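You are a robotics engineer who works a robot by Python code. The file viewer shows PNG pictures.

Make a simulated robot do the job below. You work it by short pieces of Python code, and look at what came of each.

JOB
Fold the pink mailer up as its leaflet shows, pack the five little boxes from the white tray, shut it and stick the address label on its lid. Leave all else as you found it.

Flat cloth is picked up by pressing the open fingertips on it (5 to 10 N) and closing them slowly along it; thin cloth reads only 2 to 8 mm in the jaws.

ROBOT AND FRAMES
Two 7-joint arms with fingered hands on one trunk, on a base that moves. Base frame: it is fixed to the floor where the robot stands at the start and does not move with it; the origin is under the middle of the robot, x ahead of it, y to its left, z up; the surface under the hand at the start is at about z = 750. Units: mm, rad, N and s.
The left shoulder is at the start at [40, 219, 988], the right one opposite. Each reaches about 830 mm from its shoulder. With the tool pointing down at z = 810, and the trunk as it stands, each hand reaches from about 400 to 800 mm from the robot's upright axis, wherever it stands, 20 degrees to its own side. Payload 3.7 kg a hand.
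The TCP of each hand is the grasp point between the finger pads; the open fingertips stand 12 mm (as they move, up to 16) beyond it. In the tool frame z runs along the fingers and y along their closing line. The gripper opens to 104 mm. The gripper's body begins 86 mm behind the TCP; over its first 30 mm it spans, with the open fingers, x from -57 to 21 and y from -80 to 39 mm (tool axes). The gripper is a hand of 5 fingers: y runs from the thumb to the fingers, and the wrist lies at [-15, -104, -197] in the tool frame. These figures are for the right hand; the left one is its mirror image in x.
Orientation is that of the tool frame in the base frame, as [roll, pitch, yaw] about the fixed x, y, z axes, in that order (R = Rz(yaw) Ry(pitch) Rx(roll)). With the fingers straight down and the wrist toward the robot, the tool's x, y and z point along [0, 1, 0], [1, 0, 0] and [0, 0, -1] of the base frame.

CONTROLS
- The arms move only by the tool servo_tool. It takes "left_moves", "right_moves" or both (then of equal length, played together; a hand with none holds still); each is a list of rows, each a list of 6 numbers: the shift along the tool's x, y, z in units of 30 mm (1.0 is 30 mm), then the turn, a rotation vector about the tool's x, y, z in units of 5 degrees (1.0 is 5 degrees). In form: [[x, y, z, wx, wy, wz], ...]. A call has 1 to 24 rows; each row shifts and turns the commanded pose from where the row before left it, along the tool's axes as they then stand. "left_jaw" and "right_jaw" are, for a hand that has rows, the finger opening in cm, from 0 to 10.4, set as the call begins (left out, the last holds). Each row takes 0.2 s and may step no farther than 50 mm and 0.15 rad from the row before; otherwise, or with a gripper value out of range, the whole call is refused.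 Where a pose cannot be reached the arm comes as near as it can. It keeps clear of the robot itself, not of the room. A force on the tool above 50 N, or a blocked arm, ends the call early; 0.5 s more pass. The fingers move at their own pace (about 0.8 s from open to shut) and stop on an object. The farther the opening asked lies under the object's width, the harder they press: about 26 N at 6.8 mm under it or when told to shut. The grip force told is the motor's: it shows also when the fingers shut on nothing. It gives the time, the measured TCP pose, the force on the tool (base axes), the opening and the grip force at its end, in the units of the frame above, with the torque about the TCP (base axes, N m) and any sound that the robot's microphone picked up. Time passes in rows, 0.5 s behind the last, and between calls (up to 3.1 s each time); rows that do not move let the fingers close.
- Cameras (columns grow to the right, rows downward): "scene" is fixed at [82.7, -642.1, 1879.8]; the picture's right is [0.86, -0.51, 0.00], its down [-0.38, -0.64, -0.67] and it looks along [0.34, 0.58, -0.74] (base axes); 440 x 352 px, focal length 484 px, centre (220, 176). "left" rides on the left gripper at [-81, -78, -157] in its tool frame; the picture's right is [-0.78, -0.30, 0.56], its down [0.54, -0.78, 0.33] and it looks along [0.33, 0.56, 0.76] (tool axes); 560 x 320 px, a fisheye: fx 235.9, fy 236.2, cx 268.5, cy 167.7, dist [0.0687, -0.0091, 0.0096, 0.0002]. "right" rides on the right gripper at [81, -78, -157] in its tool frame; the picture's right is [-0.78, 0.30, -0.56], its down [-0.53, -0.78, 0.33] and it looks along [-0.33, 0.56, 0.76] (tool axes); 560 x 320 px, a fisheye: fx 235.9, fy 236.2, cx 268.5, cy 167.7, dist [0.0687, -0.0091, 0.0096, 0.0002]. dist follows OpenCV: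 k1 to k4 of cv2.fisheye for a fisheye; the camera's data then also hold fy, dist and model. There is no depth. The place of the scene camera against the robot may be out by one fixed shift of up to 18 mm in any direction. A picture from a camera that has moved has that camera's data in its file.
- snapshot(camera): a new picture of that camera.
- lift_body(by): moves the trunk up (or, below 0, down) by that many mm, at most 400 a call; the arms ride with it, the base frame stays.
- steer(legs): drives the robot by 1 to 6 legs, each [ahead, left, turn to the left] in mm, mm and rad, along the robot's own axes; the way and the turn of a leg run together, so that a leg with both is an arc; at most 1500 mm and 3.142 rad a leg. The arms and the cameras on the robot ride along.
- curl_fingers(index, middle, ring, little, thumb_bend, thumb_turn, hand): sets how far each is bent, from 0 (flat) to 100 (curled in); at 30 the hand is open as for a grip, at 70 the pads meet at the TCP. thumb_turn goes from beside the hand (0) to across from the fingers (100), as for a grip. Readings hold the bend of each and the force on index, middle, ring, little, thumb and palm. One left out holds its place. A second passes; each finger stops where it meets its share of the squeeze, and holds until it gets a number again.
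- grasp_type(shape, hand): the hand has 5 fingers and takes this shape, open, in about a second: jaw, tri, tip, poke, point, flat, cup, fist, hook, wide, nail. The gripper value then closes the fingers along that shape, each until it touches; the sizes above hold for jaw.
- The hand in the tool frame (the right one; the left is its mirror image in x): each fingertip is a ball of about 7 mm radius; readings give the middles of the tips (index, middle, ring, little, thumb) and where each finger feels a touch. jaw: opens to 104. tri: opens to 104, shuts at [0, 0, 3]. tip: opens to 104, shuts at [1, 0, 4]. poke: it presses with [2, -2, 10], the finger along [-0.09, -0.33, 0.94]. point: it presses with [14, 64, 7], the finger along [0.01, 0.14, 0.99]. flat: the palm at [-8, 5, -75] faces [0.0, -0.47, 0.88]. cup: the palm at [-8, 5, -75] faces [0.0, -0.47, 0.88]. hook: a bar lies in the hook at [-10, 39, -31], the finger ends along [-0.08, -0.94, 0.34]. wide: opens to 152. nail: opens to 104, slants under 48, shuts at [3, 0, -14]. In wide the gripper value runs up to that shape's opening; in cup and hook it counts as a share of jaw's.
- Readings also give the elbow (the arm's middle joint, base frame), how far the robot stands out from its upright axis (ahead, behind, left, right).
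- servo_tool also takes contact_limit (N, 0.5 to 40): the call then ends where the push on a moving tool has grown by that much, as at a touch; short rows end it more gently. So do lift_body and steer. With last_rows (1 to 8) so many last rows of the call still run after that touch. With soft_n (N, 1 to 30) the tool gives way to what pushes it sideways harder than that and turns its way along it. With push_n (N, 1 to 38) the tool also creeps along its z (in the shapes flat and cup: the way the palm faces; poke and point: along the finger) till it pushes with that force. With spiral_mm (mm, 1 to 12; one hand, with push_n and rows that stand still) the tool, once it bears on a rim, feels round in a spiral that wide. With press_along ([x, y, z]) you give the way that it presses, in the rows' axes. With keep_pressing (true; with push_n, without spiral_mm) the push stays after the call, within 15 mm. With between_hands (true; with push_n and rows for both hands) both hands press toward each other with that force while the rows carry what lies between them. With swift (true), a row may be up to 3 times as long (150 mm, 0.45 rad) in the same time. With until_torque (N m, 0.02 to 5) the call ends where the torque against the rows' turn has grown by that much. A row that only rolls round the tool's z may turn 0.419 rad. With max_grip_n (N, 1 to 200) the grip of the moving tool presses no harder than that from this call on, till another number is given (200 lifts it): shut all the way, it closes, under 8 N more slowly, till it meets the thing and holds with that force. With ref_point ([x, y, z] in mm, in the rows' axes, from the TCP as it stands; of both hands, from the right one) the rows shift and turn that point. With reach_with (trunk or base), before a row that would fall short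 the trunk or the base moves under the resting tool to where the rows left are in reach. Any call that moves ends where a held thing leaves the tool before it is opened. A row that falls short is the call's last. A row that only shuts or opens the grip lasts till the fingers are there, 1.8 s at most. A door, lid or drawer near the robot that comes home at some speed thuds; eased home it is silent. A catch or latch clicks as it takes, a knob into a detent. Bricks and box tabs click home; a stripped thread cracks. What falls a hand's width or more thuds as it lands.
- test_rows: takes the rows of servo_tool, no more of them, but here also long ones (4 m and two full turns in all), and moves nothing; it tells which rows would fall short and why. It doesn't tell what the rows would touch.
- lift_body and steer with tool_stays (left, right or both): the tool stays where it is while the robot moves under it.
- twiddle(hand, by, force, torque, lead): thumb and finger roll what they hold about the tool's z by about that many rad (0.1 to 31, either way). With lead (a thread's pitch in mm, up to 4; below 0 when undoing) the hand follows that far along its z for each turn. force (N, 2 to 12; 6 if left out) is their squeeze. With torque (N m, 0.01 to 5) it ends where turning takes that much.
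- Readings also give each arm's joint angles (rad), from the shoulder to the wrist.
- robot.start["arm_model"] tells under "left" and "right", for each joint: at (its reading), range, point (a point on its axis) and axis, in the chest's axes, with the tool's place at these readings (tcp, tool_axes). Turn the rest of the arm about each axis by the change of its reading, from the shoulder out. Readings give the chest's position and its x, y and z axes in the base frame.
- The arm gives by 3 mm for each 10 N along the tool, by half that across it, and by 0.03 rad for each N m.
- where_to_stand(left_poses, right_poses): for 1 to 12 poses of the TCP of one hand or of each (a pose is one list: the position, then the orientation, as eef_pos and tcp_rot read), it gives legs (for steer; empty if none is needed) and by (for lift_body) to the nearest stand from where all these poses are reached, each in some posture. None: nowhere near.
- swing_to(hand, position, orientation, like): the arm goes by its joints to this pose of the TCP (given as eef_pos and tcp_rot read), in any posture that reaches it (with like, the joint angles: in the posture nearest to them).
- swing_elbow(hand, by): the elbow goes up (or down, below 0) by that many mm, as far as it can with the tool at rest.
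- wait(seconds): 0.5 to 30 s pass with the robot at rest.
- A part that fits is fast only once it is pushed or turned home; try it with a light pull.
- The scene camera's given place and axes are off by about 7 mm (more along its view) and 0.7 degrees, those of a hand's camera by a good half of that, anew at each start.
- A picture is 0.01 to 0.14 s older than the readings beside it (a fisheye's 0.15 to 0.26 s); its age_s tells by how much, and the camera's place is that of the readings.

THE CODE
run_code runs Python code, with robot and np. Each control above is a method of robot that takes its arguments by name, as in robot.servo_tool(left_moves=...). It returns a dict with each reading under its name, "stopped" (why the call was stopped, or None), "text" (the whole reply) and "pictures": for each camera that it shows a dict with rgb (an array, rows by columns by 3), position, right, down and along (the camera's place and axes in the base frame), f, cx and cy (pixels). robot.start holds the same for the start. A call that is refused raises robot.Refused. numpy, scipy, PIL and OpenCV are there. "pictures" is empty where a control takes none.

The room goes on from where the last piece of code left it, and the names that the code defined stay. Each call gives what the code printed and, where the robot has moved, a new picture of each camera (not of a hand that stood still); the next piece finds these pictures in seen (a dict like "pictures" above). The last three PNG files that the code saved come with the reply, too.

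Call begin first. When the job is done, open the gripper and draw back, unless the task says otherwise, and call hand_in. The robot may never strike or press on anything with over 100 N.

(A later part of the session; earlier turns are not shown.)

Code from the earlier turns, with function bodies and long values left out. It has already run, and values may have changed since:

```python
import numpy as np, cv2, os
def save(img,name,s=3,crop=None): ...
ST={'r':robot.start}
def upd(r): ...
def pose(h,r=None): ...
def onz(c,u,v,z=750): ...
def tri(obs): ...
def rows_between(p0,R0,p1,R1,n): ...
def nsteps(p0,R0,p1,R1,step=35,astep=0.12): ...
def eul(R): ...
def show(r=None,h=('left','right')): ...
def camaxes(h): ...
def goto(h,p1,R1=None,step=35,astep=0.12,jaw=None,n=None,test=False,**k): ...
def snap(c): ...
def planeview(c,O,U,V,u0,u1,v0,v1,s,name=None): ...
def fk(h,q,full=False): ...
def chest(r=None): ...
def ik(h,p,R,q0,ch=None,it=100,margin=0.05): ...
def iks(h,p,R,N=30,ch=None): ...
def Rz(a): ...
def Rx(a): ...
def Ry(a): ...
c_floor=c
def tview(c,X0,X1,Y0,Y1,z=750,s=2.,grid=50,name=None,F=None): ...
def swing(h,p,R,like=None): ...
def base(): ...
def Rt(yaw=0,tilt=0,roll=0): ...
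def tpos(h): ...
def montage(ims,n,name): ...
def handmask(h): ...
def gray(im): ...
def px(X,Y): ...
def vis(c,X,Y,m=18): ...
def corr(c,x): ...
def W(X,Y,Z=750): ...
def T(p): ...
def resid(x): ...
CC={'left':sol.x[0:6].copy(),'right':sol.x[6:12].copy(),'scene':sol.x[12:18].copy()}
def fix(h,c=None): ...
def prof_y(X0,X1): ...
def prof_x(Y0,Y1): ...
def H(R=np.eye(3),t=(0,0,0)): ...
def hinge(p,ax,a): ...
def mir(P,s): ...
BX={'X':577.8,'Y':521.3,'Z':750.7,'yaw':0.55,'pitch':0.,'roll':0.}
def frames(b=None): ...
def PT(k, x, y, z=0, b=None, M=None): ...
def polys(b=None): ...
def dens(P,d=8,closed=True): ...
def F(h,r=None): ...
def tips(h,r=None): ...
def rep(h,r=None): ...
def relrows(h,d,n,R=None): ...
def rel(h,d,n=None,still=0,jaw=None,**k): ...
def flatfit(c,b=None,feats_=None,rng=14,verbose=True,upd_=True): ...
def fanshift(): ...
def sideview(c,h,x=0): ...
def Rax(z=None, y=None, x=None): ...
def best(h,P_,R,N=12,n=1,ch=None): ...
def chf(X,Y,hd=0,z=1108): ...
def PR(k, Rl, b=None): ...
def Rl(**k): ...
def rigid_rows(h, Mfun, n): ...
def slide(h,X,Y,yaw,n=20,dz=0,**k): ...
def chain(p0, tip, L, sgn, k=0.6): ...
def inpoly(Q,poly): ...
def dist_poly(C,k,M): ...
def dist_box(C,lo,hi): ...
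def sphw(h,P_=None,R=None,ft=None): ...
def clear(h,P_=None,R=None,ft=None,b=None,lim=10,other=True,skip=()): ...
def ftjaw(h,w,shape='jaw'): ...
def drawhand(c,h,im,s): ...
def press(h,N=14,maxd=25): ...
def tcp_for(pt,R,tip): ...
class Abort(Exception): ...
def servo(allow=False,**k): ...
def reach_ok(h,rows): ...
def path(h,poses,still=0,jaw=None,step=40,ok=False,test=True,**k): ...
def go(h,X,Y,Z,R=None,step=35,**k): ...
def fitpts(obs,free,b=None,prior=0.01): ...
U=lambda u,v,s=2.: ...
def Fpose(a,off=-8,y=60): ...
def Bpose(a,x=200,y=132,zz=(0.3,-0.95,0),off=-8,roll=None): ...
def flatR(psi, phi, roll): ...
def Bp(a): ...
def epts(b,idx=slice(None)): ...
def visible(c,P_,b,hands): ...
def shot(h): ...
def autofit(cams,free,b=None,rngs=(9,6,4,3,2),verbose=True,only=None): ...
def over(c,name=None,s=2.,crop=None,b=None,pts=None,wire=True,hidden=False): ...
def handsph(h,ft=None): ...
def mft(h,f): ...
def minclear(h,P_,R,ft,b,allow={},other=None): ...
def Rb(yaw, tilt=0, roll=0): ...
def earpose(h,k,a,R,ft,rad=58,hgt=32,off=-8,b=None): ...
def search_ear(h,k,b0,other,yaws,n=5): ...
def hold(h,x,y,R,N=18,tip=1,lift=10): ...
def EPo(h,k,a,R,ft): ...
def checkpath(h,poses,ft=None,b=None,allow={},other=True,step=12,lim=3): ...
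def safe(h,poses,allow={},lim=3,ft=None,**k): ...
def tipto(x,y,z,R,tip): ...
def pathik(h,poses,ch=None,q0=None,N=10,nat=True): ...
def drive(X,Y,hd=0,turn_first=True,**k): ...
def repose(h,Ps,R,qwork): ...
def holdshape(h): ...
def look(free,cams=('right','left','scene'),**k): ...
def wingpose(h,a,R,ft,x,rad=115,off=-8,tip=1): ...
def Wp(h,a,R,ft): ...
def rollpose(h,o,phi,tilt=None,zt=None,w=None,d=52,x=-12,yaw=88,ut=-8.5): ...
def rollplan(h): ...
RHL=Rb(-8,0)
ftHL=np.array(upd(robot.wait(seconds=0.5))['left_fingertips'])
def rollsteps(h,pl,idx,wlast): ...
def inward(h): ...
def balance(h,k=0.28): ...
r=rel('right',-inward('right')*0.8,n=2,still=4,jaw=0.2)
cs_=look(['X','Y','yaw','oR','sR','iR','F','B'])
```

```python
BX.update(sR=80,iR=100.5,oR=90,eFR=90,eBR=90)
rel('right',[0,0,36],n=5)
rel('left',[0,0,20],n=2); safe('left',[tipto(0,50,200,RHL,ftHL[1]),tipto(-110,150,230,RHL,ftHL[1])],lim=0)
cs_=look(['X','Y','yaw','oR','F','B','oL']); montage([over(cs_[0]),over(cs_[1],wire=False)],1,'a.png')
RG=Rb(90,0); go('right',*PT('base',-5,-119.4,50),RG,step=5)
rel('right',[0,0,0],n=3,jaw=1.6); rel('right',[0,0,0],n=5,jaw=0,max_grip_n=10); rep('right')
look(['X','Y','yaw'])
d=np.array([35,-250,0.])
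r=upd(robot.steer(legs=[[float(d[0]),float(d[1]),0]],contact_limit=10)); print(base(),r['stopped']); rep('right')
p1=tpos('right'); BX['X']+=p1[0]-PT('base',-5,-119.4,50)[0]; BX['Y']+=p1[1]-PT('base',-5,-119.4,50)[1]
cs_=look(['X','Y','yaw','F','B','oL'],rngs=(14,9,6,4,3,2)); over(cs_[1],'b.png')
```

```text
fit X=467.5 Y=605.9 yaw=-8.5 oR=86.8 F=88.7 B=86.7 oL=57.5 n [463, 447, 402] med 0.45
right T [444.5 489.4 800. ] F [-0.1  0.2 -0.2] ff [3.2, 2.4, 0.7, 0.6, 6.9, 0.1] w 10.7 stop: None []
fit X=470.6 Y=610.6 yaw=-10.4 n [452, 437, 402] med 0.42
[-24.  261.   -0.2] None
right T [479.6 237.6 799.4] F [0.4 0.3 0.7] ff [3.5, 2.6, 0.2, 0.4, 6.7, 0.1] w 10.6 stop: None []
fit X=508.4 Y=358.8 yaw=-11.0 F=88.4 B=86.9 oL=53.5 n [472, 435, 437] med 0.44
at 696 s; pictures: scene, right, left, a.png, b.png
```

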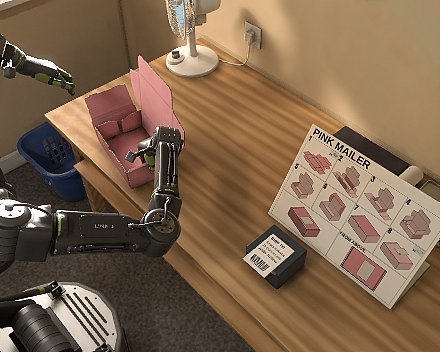

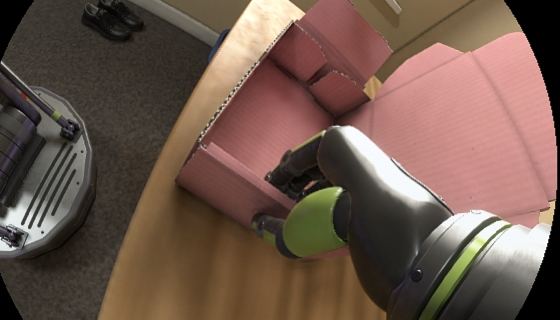

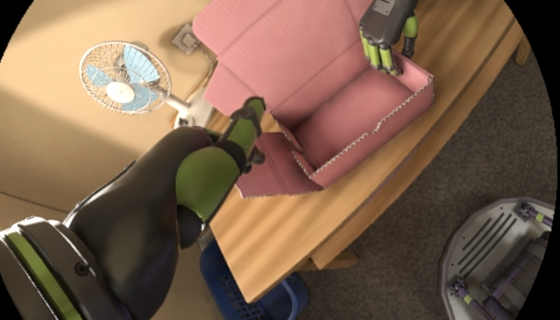

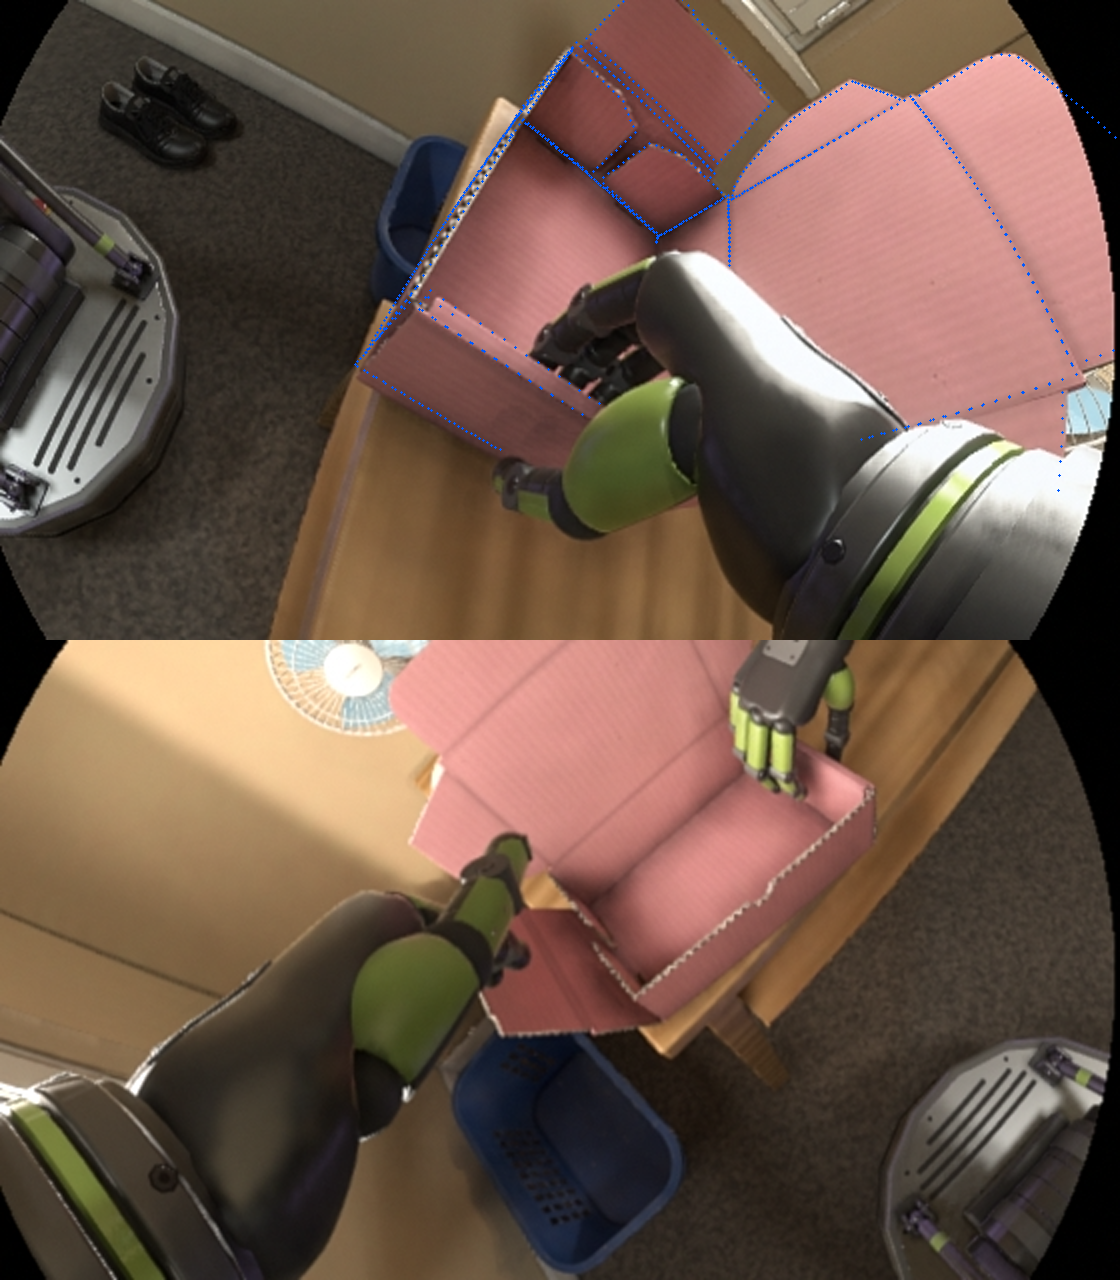

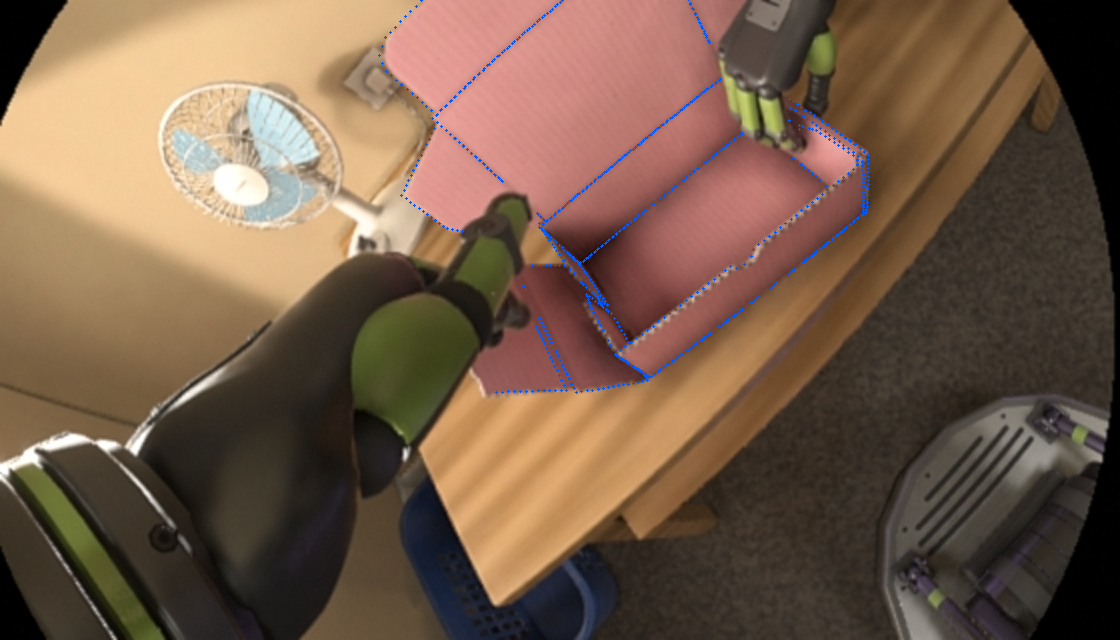

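```python
slide('right',495,350,2,n=16,contact_limit=8)
rel('right',[0,0,0],n=4,jaw=3.4,max_grip_n=200); rel('right',[0,0,70],n=5)
cs_=look(['X','Y','yaw','F','B','oL'],rngs=(14,9,6,4,3,2))
safe('right',[tipto(-120,-190,230,Rb(35,5),[0,0,0])])
q=PT('base',-515,150); print(q)
drive(q[0],q[1],BX['yaw']-8)
ftH=holdshape('right'); ftH=np.array(upd(robot.wait(seconds=0.5))['right_fingertips'])
upd(robot.grasp_type(shape='jaw',hand='left'))
pl=rollplan('left'); print(tpos('left'),tpos('right'))
repose('left',PT('base',-60,370,180),pl[0][1],[0.59,0.85,-0.75,1.57,2.21,-0.97,-1.38])
RH=Rb(8,0)
safe('right',[tipto(-10,-50,200,RH,ftH[1]),tipto(5,-52,110,RH,ftH[1])]); print(ST['r']['right_joint angles'])
cs_=look(['X','Y','yaw','F','B','oL','oR'],rngs=(12,9,6,4,3,2)); autofit(cs_,['oL','iL','eFL','eBL'],rngs=(4,3,2))
print(clear('right',*tipto(5,-45,8,RH,ftH[1])))
montage([over(cs_[0]),over(cs_[1])],1,'a.png')
```

```text
right T [494.8 226.1 799.8] F [0.1 0.4 0.4] ff [5.0, 2.1, 0.0, 0.0, 7.3, 0.1] w 9.7 stop: None []
fit X=509.6 Y=350.4 yaw=-5.8 F=88.8 B=86.7 oL=54.1 n [448, 468, 423] med 0.44
[ 12.5 551.9 750.7]
base [ 11.4 557.4 -13.4] None
[437.7 712.4 984.4] [376.4 374.6 981.5]
left [0.49, 1.21, -0.46, 1.61, 2.49, -1.24, -1.39] want [0.52, 1.23, -0.51, 1.61, 2.52, -1.23, -1.41] elbow [ 240.1 1028.6 1016.2]
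[1.114, 0.819, -1.19, 2.044, 0.815, -1.314, 0.887]
fit X=511.8 Y=348.2 yaw=-5.8 F=88.0 B=87.0 oL=52.5 oR=88.7 n [428, 512, 429] med 0.43
fit oL=54.7 iL=-1.3 eFL=88.1 eBL=92.8 n [444, 526, 432] med 0.45
[('base', 'middle3', 0), ('F', 'thumb1', 3), ('table', 'middle3', 2)]
at 717 s; pictures: scene, right, left, a.png
```

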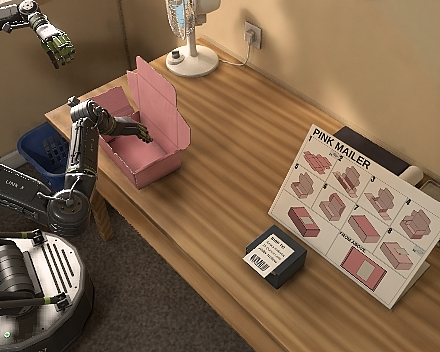

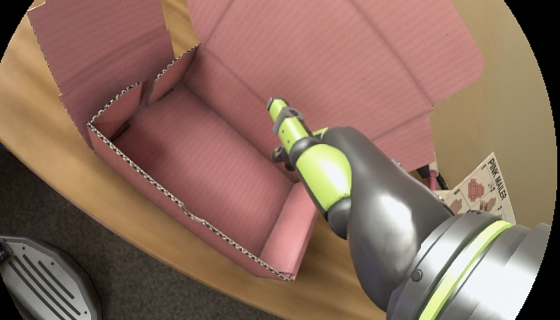

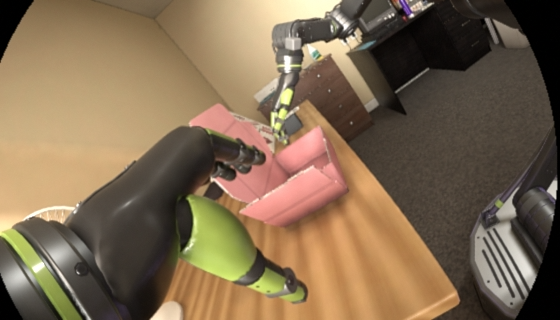

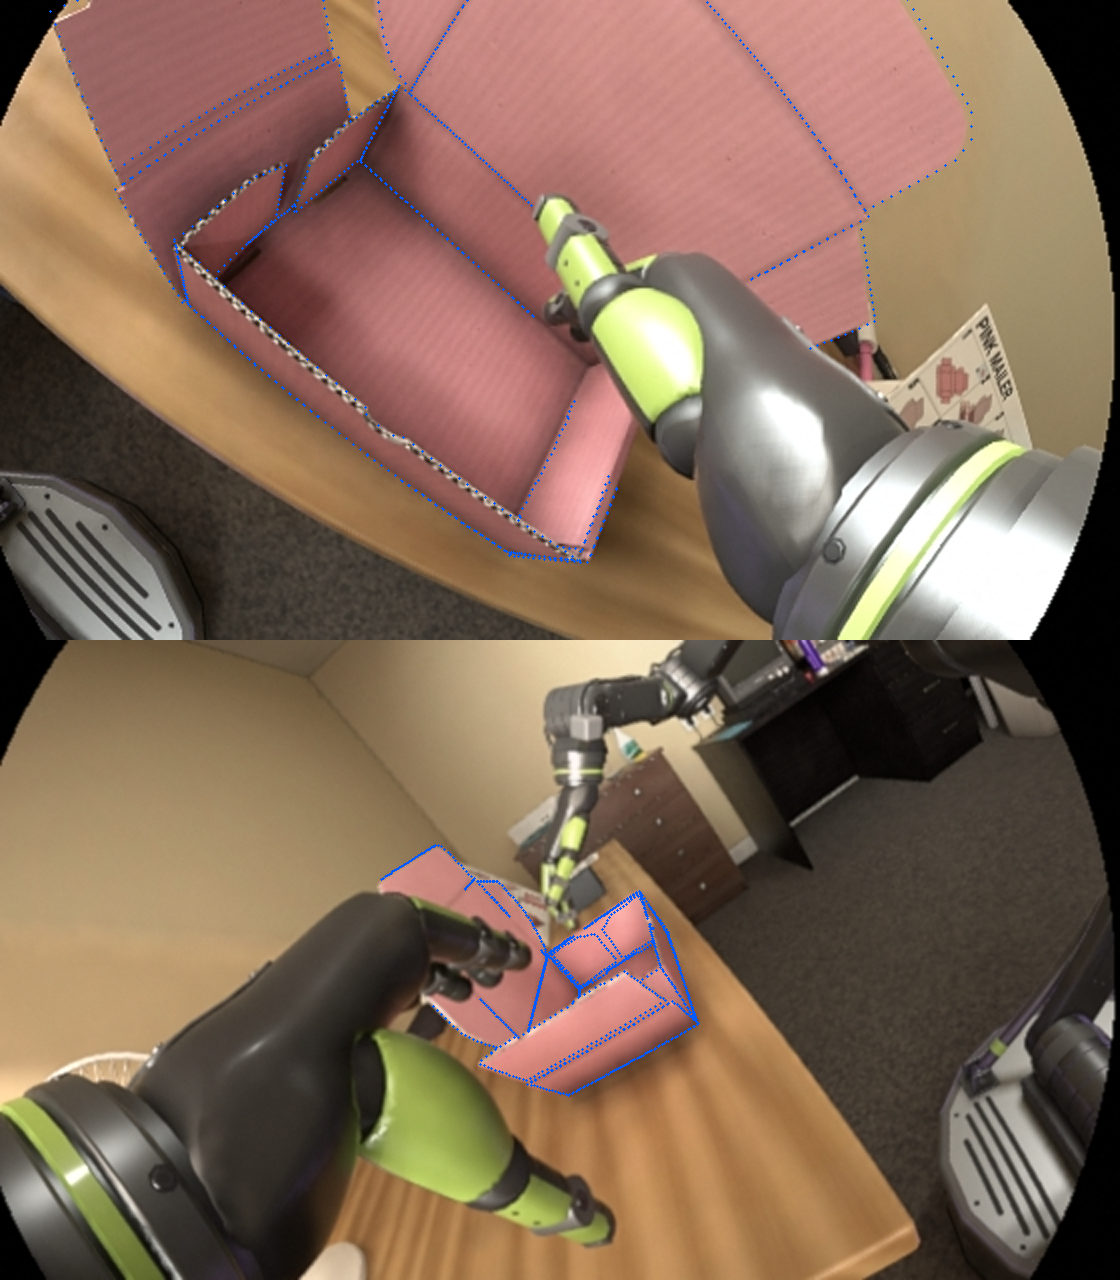

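```python
hold('right',5,-48,RH,18)
look(['X','Y','yaw'])
def rollpose(h,o,phi,tilt=None,zt=None,w=None,d=52,x=-12,yaw=88,ut=-9.5):
    s=1 if h=='left' else -1; n='L' if s>0 else 'R'; p1=min(0.7*phi,88); b=dict(BX,**{'o'+n:o,'s'+n:p1,'i'+n:phi-p1})
    Mb=frames(b)['base']; q=np.linalg.inv(Mb)@np.r_[PT('i'+n,x,s*(205.8+d),-8,b),1]; uf,zf=123.2-s*q[1],q[2]
    if zt is not None:
        D=np.hypot(uf-ut,zf-zt); tilt=np.degrees(np.arctan2(zf-zt,uf-ut)); w=D-15
    R=Rb(-s*yaw,tilt); ft=ftjaw(h,w); tip=np.array([0,ft[1][1],ft[1][2]-0.5])
    return tcp_for(PT('base',x,s*(123.2-uf),zf),R,tip),R,w,b,ft
h='left'
pl=[rollpose(h,o,p,tilt=t,w=59) for o,p,t in ((40,5,36),(56,8,36),(70,14,36),(82,18,36),(90,22,36),(91,40,36),(91,58,35),(91,74,32))]
pl+=[rollpose(h,90.5,p,zt=z,d=d) for p,z,d in ((90,54,52),(102,49,52),(114,43,54),(125,36,56),(135,30,58),(144,23,60),(152,18,62),(159,14,63))]
print([round(p[2]) for p in pl],clear('left',pl[-1][0],pl[-1][1],pl[-1][4],pl[-1][3]))
ey=PT('base',0,1)-PT('base',0,0)
go(h,*(pl[0][0]+45*ey+[0,0,50]),pl[0][1],jaw=5.9)
safe(h,[(pl[0][0]+22*ey,pl[0][1]),pl[0][:2]],step=15); print(ST['r']['left_joint angles'],T(ST['r']['left_elbow']))
path(h,[p[:2] for p in pl[1:6]],step=9,still=2); rep(h)
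path(h,[p[:2] for p in pl[6:9]],step=6,still=2); rep(h); rep('right')
BX.update(oL=90,sL=70,iL=20); cs_=look(['X','Y','yaw','oL','sL','iL','F','B'])
montage([over(cs_[0]),over(cs_[1])],1,'a.png')
```

```text
right T [451.2 306.5 761.4] F [-3.7 -0.6 13.4] ff [0.0, 15.7, 0.0, 0.0, 0.0, 0.0] w 46.6 stop: None []
fit X=510.5 Y=349.5 yaw=-5.6 n [292, 443, 475] med 0.42
[59, 59, 59, 59, 59, 59, 59, 59, 61, 59, 57, 54, 50, 45, 39, 33] [('base', 'thumb3', 10), ('eFL', 'thumb3', 3), ('oL', 'thumb3', 2), ('iL', 'middle3', 0), ('table', 'thumb3', 9)]
[0.6, 0.82, -0.66, 1.41, 2.208, -1.114, -1.435] [290.7 946.5 934.9]
left T [510.8 471.7 859.5] F [0.5 2.2 0.8] ff [2.4, 0.0, 0.1, 0.1, 0.0, 0.0] w 60.9 stop: None []
left T [505.8 449.8 824.5] F [-0.5  0.3  1.7] ff [0.0, 1.8, 0.0, 0.1, 0.0, 0.0] w 60.2 stop: None []
right T [456.8 306.5 760.8] F [-2.  -0.2 19.6] ff [0.2, 17.6, 0.0, 0.0, 0.1, 0.0] w 47.2 stop: None []
fit X=514.3 Y=349.0 yaw=-5.8 oL=90.9 sL=62.9? iL=28.5? F=88.2 B=86.7 n [264, 317, 449] med 0.45
at 732 s; pictures: scene, right, left, a.png
```

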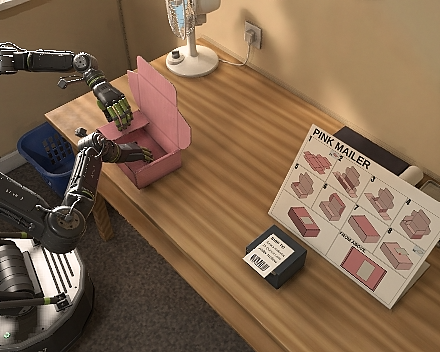

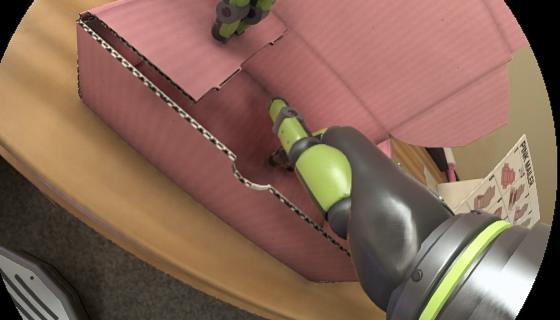

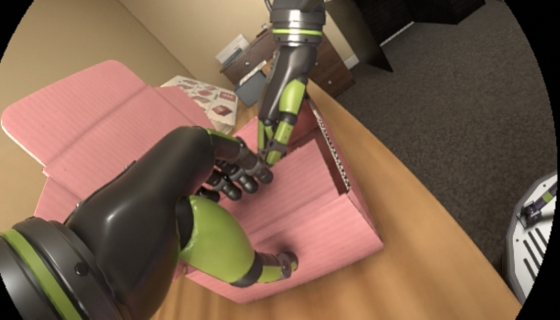

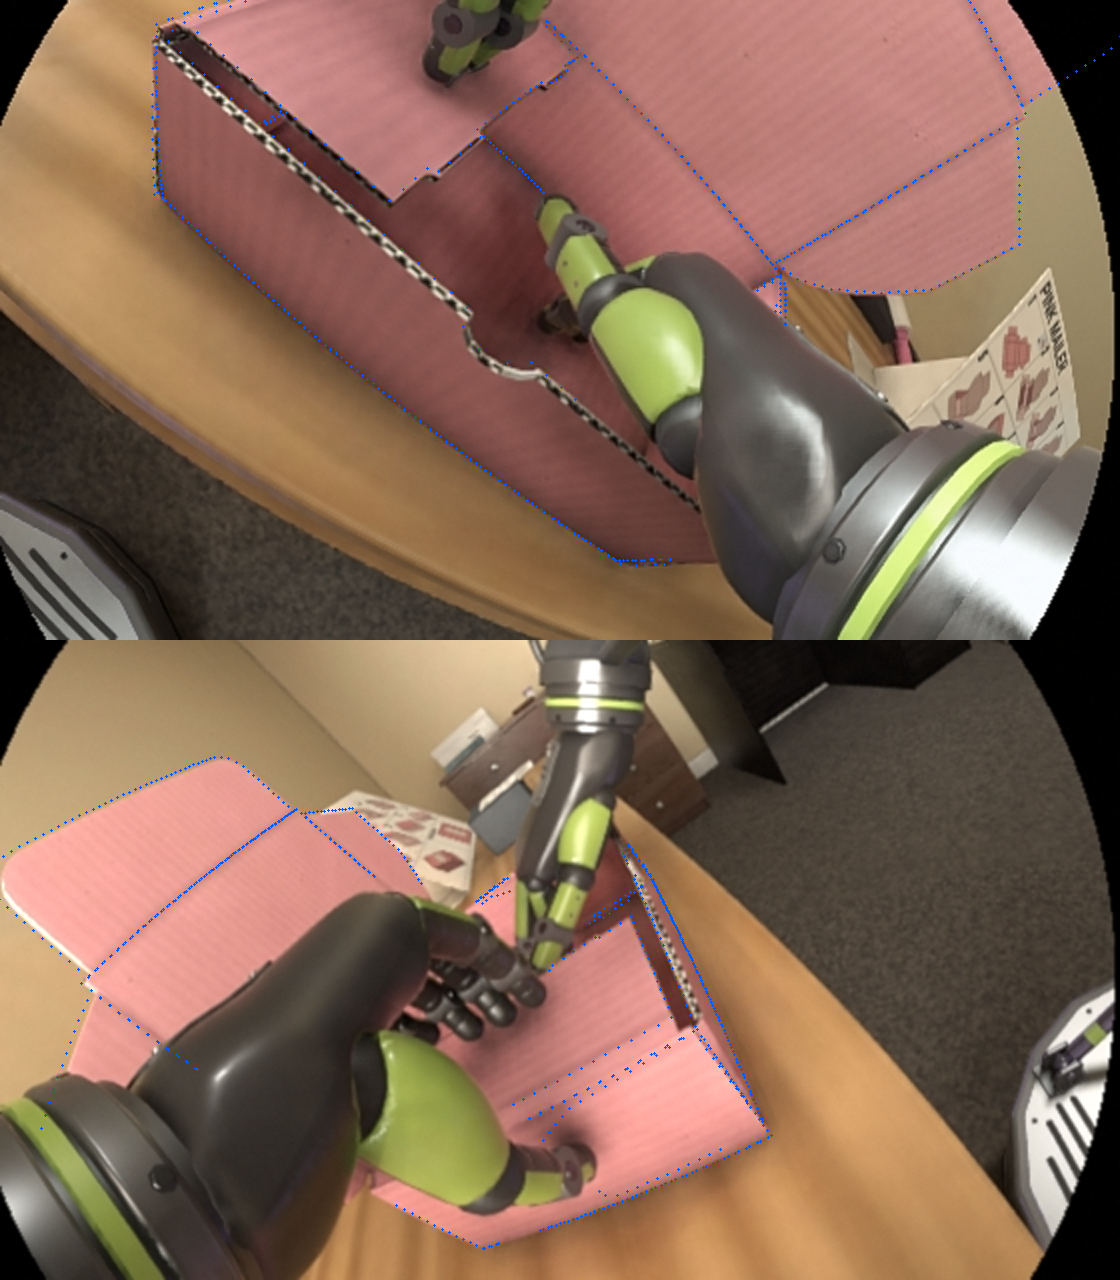

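```python
wl=59
for i in range(9,16):
    P_,R,w,b,ft=pl[i]; kw={}
    if abs(w-wl)>=3: kw['jaw']=w/10; wl=w
    r=path(h,[(P_,R)],step=3,ok=True,test=False,**kw); print(int(b['sL']+b['iL']),end=' '); rep(h)
    if max(r[h+'_finger forces'])>14: print('high'); break
balance(h); print(tips(h))
for w in (2.7,2.1,1.5):
    rel(h,-inward(h)*2.6,n=3,still=2,jaw=w); rep(h); balance(h)
cs_=look(['oL','sL','iL','F','B']); montage([over(cs_[0],None,4,(50,0,290,160),wire=False),over(cs_[1],None,4,(160,90,400,250),wire=False)],1,'a.png')
```

```text
102 left T [508.1 447.1 812.7] F [-0.6  0.7  2.6] ff [0.0, 1.8, 0.0, 0.0, 0.0, 0.0] w 60.2 stop: None []
114 left T [504.7 450.4 809. ] F [0.5 0.1 1.5] ff [0.0, 1.6, 0.1, 0.0, 0.0, 0.0] w 60.6 stop: None []
125 left T [508.4 448.2 798. ] F [-0.6 -1.2  1.1] ff [0.5, 1.6, 0.0, 0.1, 0.1, 0.0] w 54.7 stop: None []
135 left T [507.1 449.6 788.4] F [ 0.4 -0.4  3.7] ff [1.1, 1.2, 0.1, 0.0, 1.1, 0.0] w 44.8 stop: None []
144 left T [506.8 453.1 781. ] F [-0.  -2.   2.4] ff [0.6, 1.0, 0.5, 0.0, 0.0, 0.1] w 44.0 stop: None []
152 left T [507.3 459.3 773.9] F [-0.7 -0.8  1.6] ff [1.7, 0.4, 0.0, 0.1, 1.8, 0.0] w 34.6 stop: None []
159 left T [508.1 457.2 771.1] F [ 0.8 -1.3  1.6] ff [1.1, 0.5, 0.1, 0.1, 0.8, 0.0] w 30.4 stop: None []
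[[501.4 436.1 769.6]
 [517.6 433.1 768.8]
 [533.  430.9 773.7]
 [549.1 436.  784.9]
 [509.8 479.7 766.3]]
left T [509.4 459.4 769.9] F [-1.1 -1.4  0.6] ff [2.4, 0.7, 0.1, 0.8, 2.0, 0.0] w 27.2 stop: None []
left T [508.9 462.5 770.7] F [-1.7 -3.   0.1] ff [4.0, 1.6, 1.3, 0.9, 5.1, 0.0] w 24.7 stop: None []
left T [510.3 465.9 770.6] F [-1.3 -1.1 -0.1] ff [4.8, 1.7, 1.6, 1.2, 8.1, 0.0] w 18.8 stop: None []
fit oL=90.0 sL=78.8? iL=11.1? F=88.7 B=87.1 n [217, 337, 418] med 0.36
at 747 s; pictures: scene, left, a.png
```

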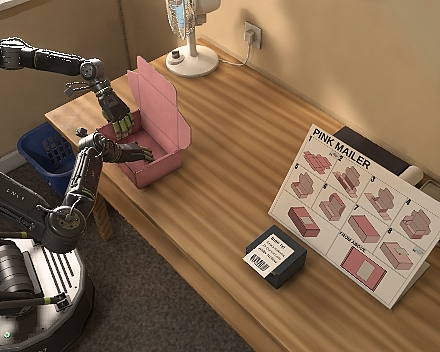

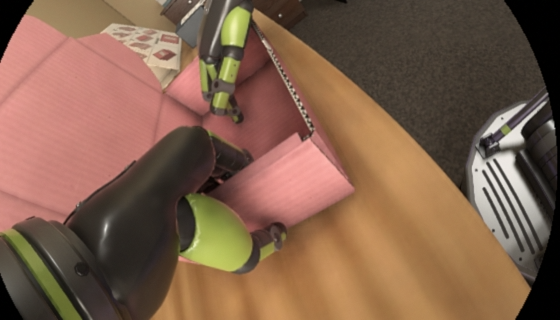

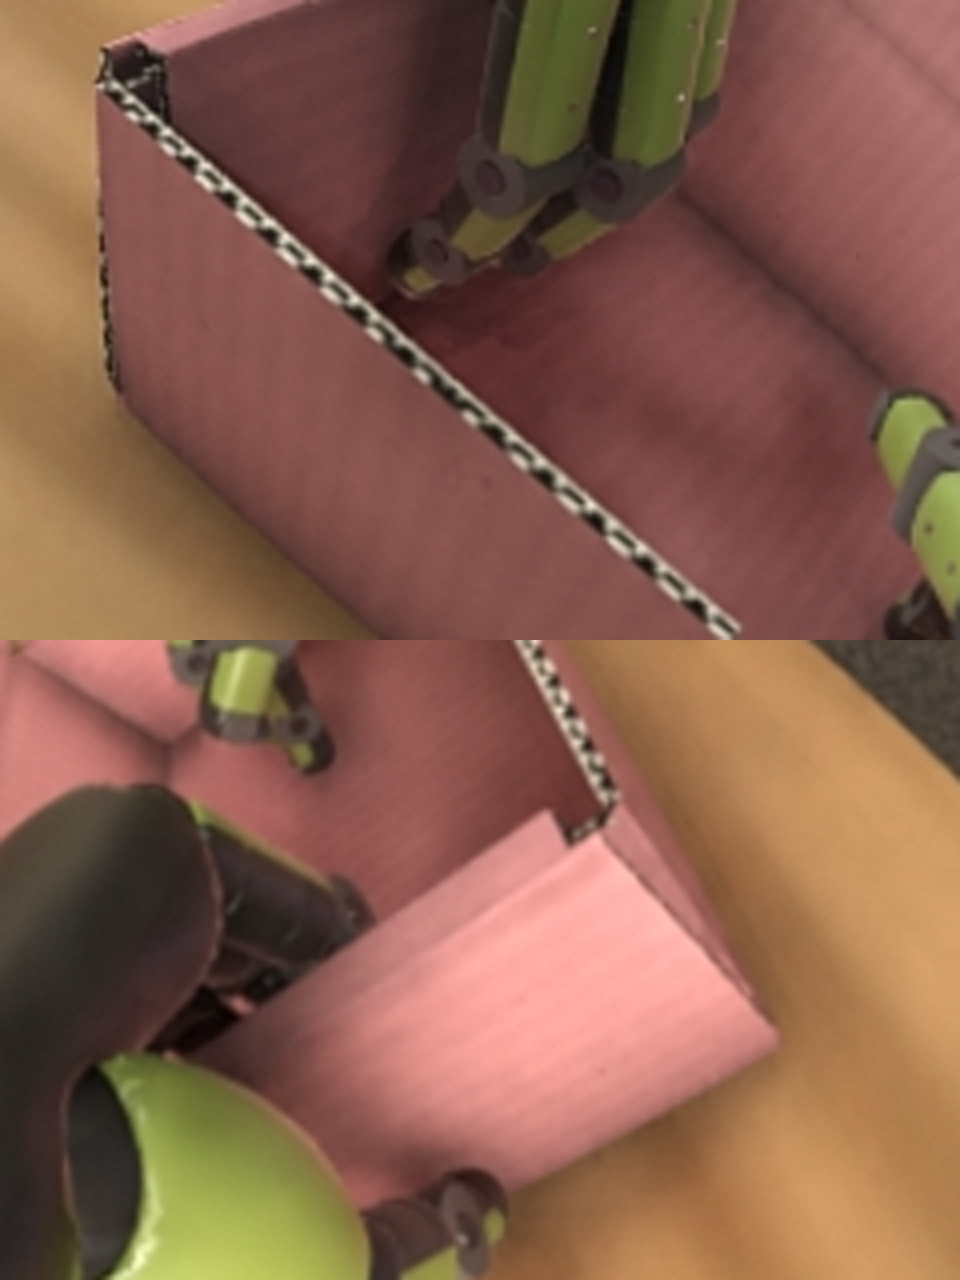

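```python
BX.update(sL=78,iL=92)
rel(h,-inward(h)*2.5+[0,0,1],n=3,still=2,jaw=0.9); rep(h); balance(h)
rel(h,-inward(h)*1.2,n=2,still=4,jaw=0.2); rep(h); balance(h); rep(h)
if ST['r']['left_width']<9:
    rel(h,[0,0,0],n=4,jaw=1.3); rep(h)
    rel(h,[0,0,0],n=3,jaw=2.0); rep(h)
    rel(h,[0,0,0],n=3,jaw=3.2); rep(h)
cs_=[shot('right'),shot('left')]; montage([over(cs_[0],None,4,(50,0,290,160),wire=False),over(cs_[1],None,4,(160,90,400,250),wire=False)],1,'a.png')
```

```text
SOUND ['heard: click, click']
left T [512.1 468.6 769.6] F [-1.6  2.2  0.1] ff [2.9, 0.9, 0.8, 1.4, 7.8, 0.0] w 11.7 stop: None ['heard: click, click']
left T [510.  468.3 771.1] F [ 1.8 -2.6 -0. ] ff [11.9, 5.9, 3.0, 2.9, 20.7, 0.0] w 7.5 stop: None []
left T [509.8 468.7 769.6] F [ 0.1 -2.8  0.1] ff [11.7, 5.9, 2.8, 2.6, 20.8, 0.0] w 7.0 stop: None []
left T [512.5 469.8 770.2] F [-0.  -0.7 -0.7] ff [0.2, 0.1, 0.2, 0.0, 0.0, 0.1] w 13.2 stop: None []
SOUND ['heard: click, click']
left T [512.5 469.8 769.7] F [-0.1  0.1  0.2] ff [0.0, 0.0, 0.0, 0.1, 0.0, 0.0] w 19.8 stop: None ['heard: click, click']
left T [512.2 469.9 769.9] F [ 0.1 -0.1 -0.1] ff [0.0, 0.0, 0.0, 0.0, 0.1, 0.0] w 31.9 stop: None []
at 758 s; pictures: scene, left, a.png
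```

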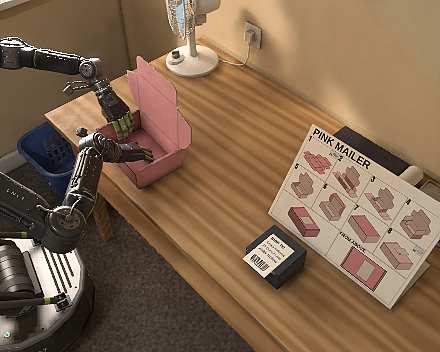

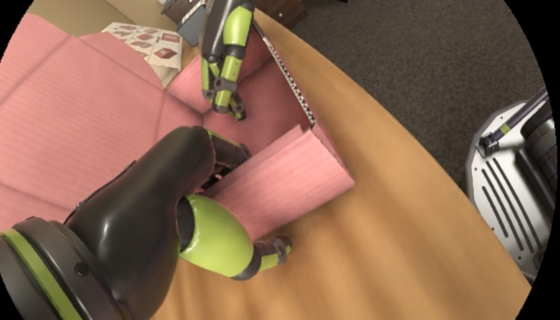

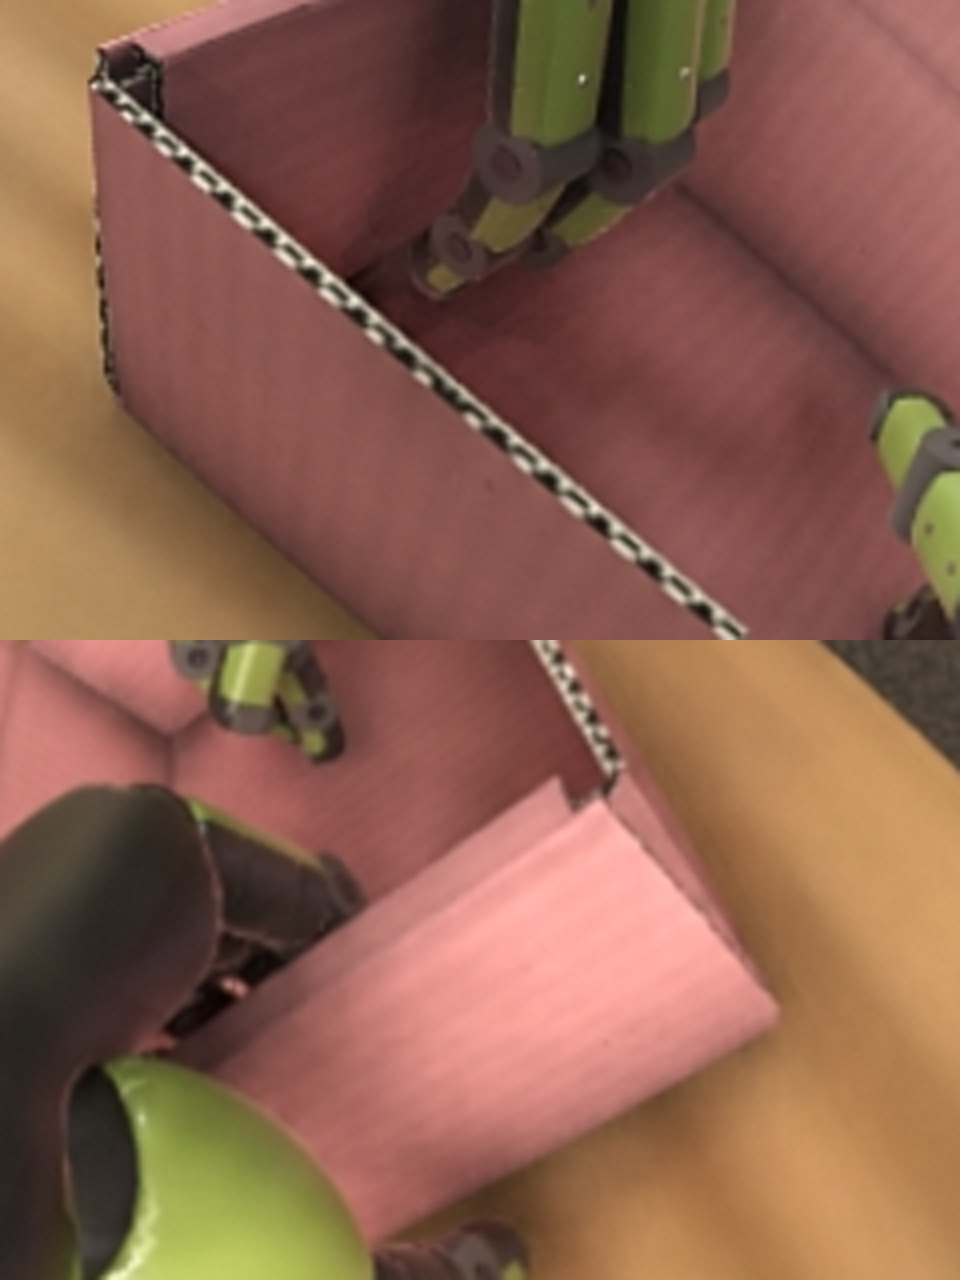

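```python
BX.update(sL=80,iL=100.5,oL=90,eFL=90,eBL=90)
rel('left',[0,0,85],n=6)
rel('left',[0,0,0],n=4,jaw=1.0)
R_=Rb(-88,0); ft=np.array(ST['r']['left_fingertips'])
go('left',*tcp_for(PT('base',0,117.5,97),R_,ft[1]),R_)
rel('left',[0,0,-18],n=9,contact_limit=2.5); print(tips('left')[:3]); rep('left')
servo(left_moves=[[0]*6]*6,push_n=10); print(tips('left')[:3]); rep('left')
rel('left',[0,0,40],n=3)
rel('right',[0,0,20],n=2); safe('right',[tipto(0,-40,130,RH,ftH[1])],lim=0)
cs_=look(['X','Y','yaw','oL','oR','F','B'])
montage([over(cs_[0],None,4,(60,0,320,170),wire=False),over(cs_[1],None,4,(170,50,430,220),wire=False)],1,'a.png')
```

```text
[[510.  463.8 836.2]
 [526.5 463.6 837. ]
 [542.5 460.2 840. ]]
left T [516.4 475.4 839.7] F [-0.4  0.7  3.7] ff [0.1, 2.6, 0.1, 0.0, 0.0, 0.0] w 10.6 stop: stopped in row 9 (left hand): the force on the tool changed by as much as was asked; the commanded pose now lies on the row's line, as far along as the tool got []
[[511.  462.3 835.7]
 [527.5 462.1 836.6]
 [543.5 458.7 839.8]]
left T [517.4 473.9 839.2] F [-1.4 -0.8  8.3] ff [0.2, 9.4, 0.0, 0.0, 0.1, 0.1] w 10.7 stop: None []
fit X=515.3 Y=348.0 yaw=-5.0 oL=90.2 oR=88.1 F=87.6 B=87.3 n [366, 433, 417] med 0.42
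at 771 s; pictures: scene, right, left, a.png
```

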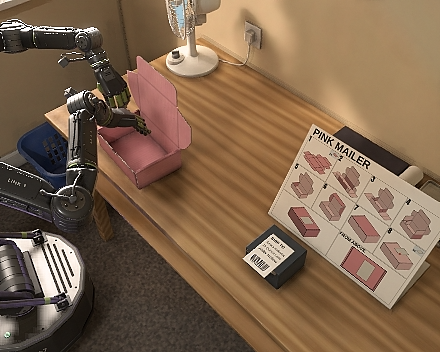

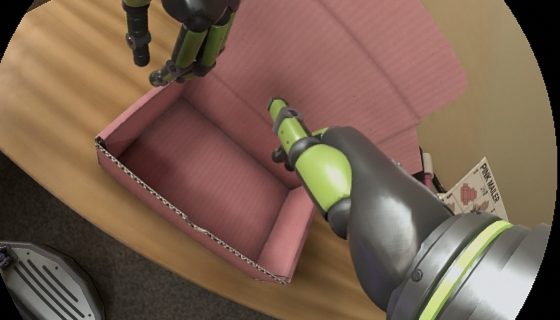

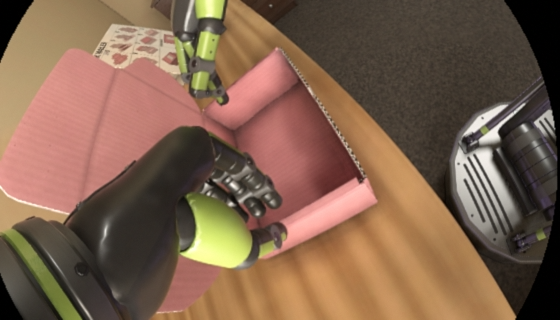

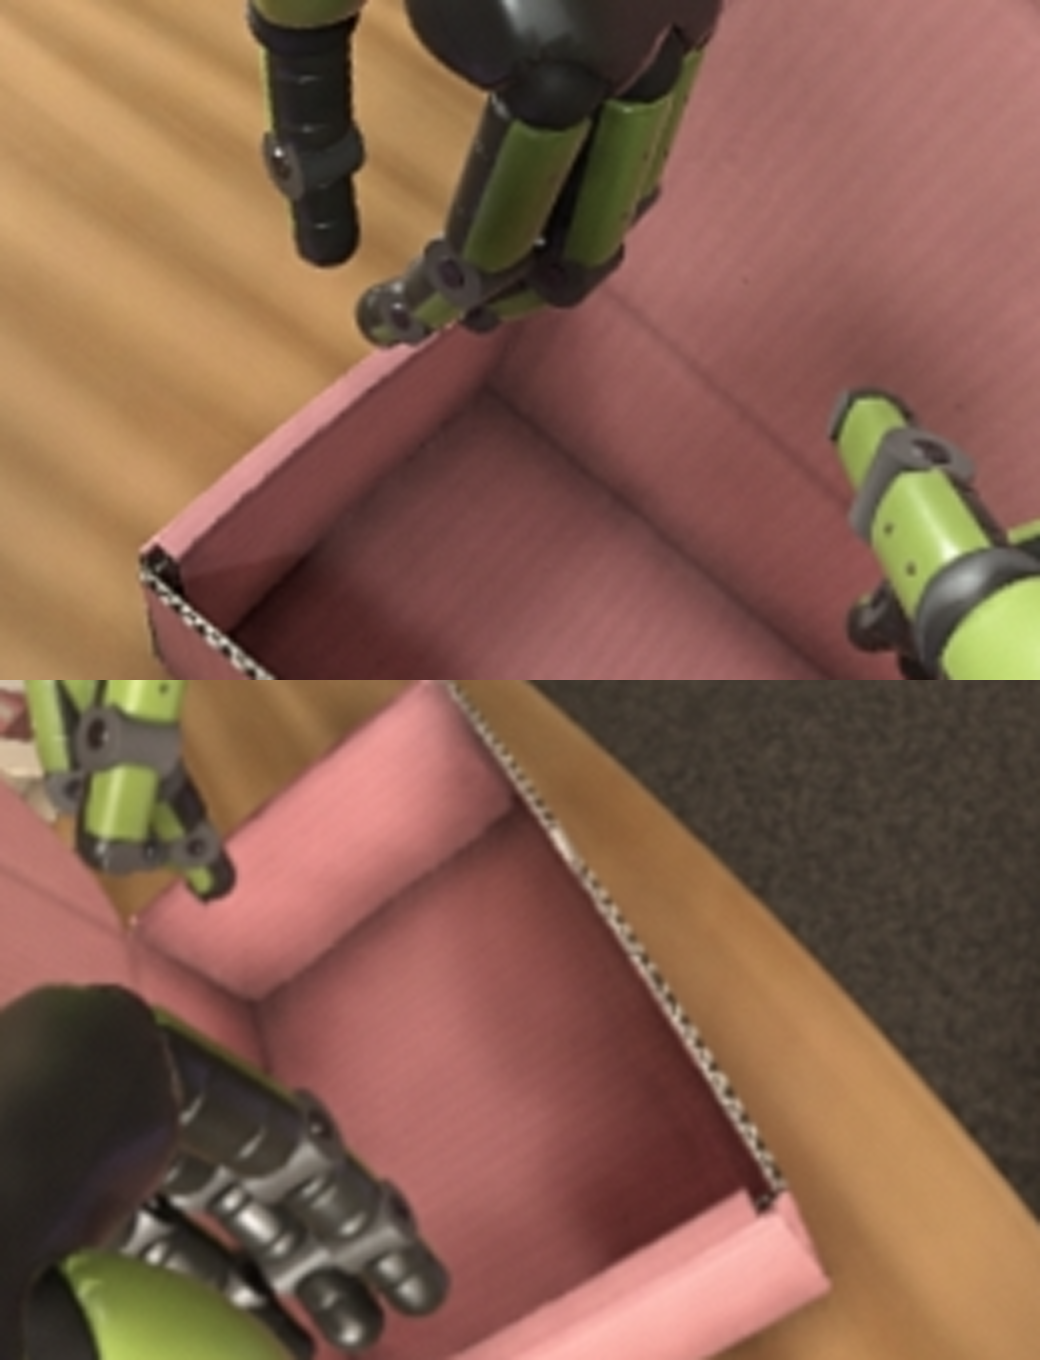

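```python
safe('left',[tipto(-60,230,230,Rb(-50,10),[0,0,0])])
safe('right',[tipto(-60,-60,200,RH,ftH[1])])
upd(robot.grasp_type(shape='jaw',hand='right'))
drive(-120,450,0,turn_first=False)
def rob(a,l,z):  # robot-relative point -> table frame
    X,Y,hd=base(); return np.array([X,Y,0])+Rz(hd)@np.array([a,l,0.])+[0,0,z]
def Rr(yaw=0,tilt=0): return Rt(base()[2]+yaw,tilt)
QN=[1.1,0.7,-1.1,1.9,0.8,-1.2,0.7]
repose('left',rob(440,190,1040),Rr(-25,10),QN); repose('right',rob(440,-190,1040),Rr(25,10),QN)
for n,(u,v) in dict(cab=(752,720),bin1=(716,240),bin2=(645,310),wall=(720,270),corner=(880,312)).items():
    print(n,[T(onz(corr(c_floor,CC['right']),u/2.5,v/2.5,z)) for z in (0,300)])
drive(-80,-700,0)
go('right',*rob(500,-330,1080),Rr(-10,-10))
c=shot('right'); save(c['rgb'],'a.png',2); cfl2=c
tview(c,-300,1300,-1700,-500,z=0,s=0.6,grid=100,name='b.png')
```

```text
base [-117.7  451.3    0.2] None
left [1.29, 1.07, -0.82, 2.24, 1.27, -1.4, 0.65] want [1.29, 1.09, -0.83, 2.24, 1.28, -1.38, 0.65] elbow [  83.3  942.6 1077.5]
right [1.28, 1.08, -0.81, 2.24, 1.28, -1.41, 0.64] want [1.3, 1.08, -0.83, 2.25, 1.27, -1.39, 0.65] elbow [  82.4  -40.2 1079.4]
cab [array([  -90.1, -1485.3,     0. ]), array([   25.4, -1256.9,   300. ])]
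bin1 [array([ 1167.4, -1233.9,     0. ]), array([  982.2, -1065.6,   300. ])]
bin2 [array([  911.8, -1053.6,     0. ]), array([ 787.7, -928.5,  300. ])]
wall [array([ 1083.3, -1254.3,     0. ]), array([  918.2, -1081.2,   300. ])]
corner [array([ 1140.7, -1866.3,     0. ]), array([  961.8, -1546.8,   300. ])]
base [ -70.7 -723.8    0.2] None
at 788 s; pictures: scene, right, left, a.png, b.png
```

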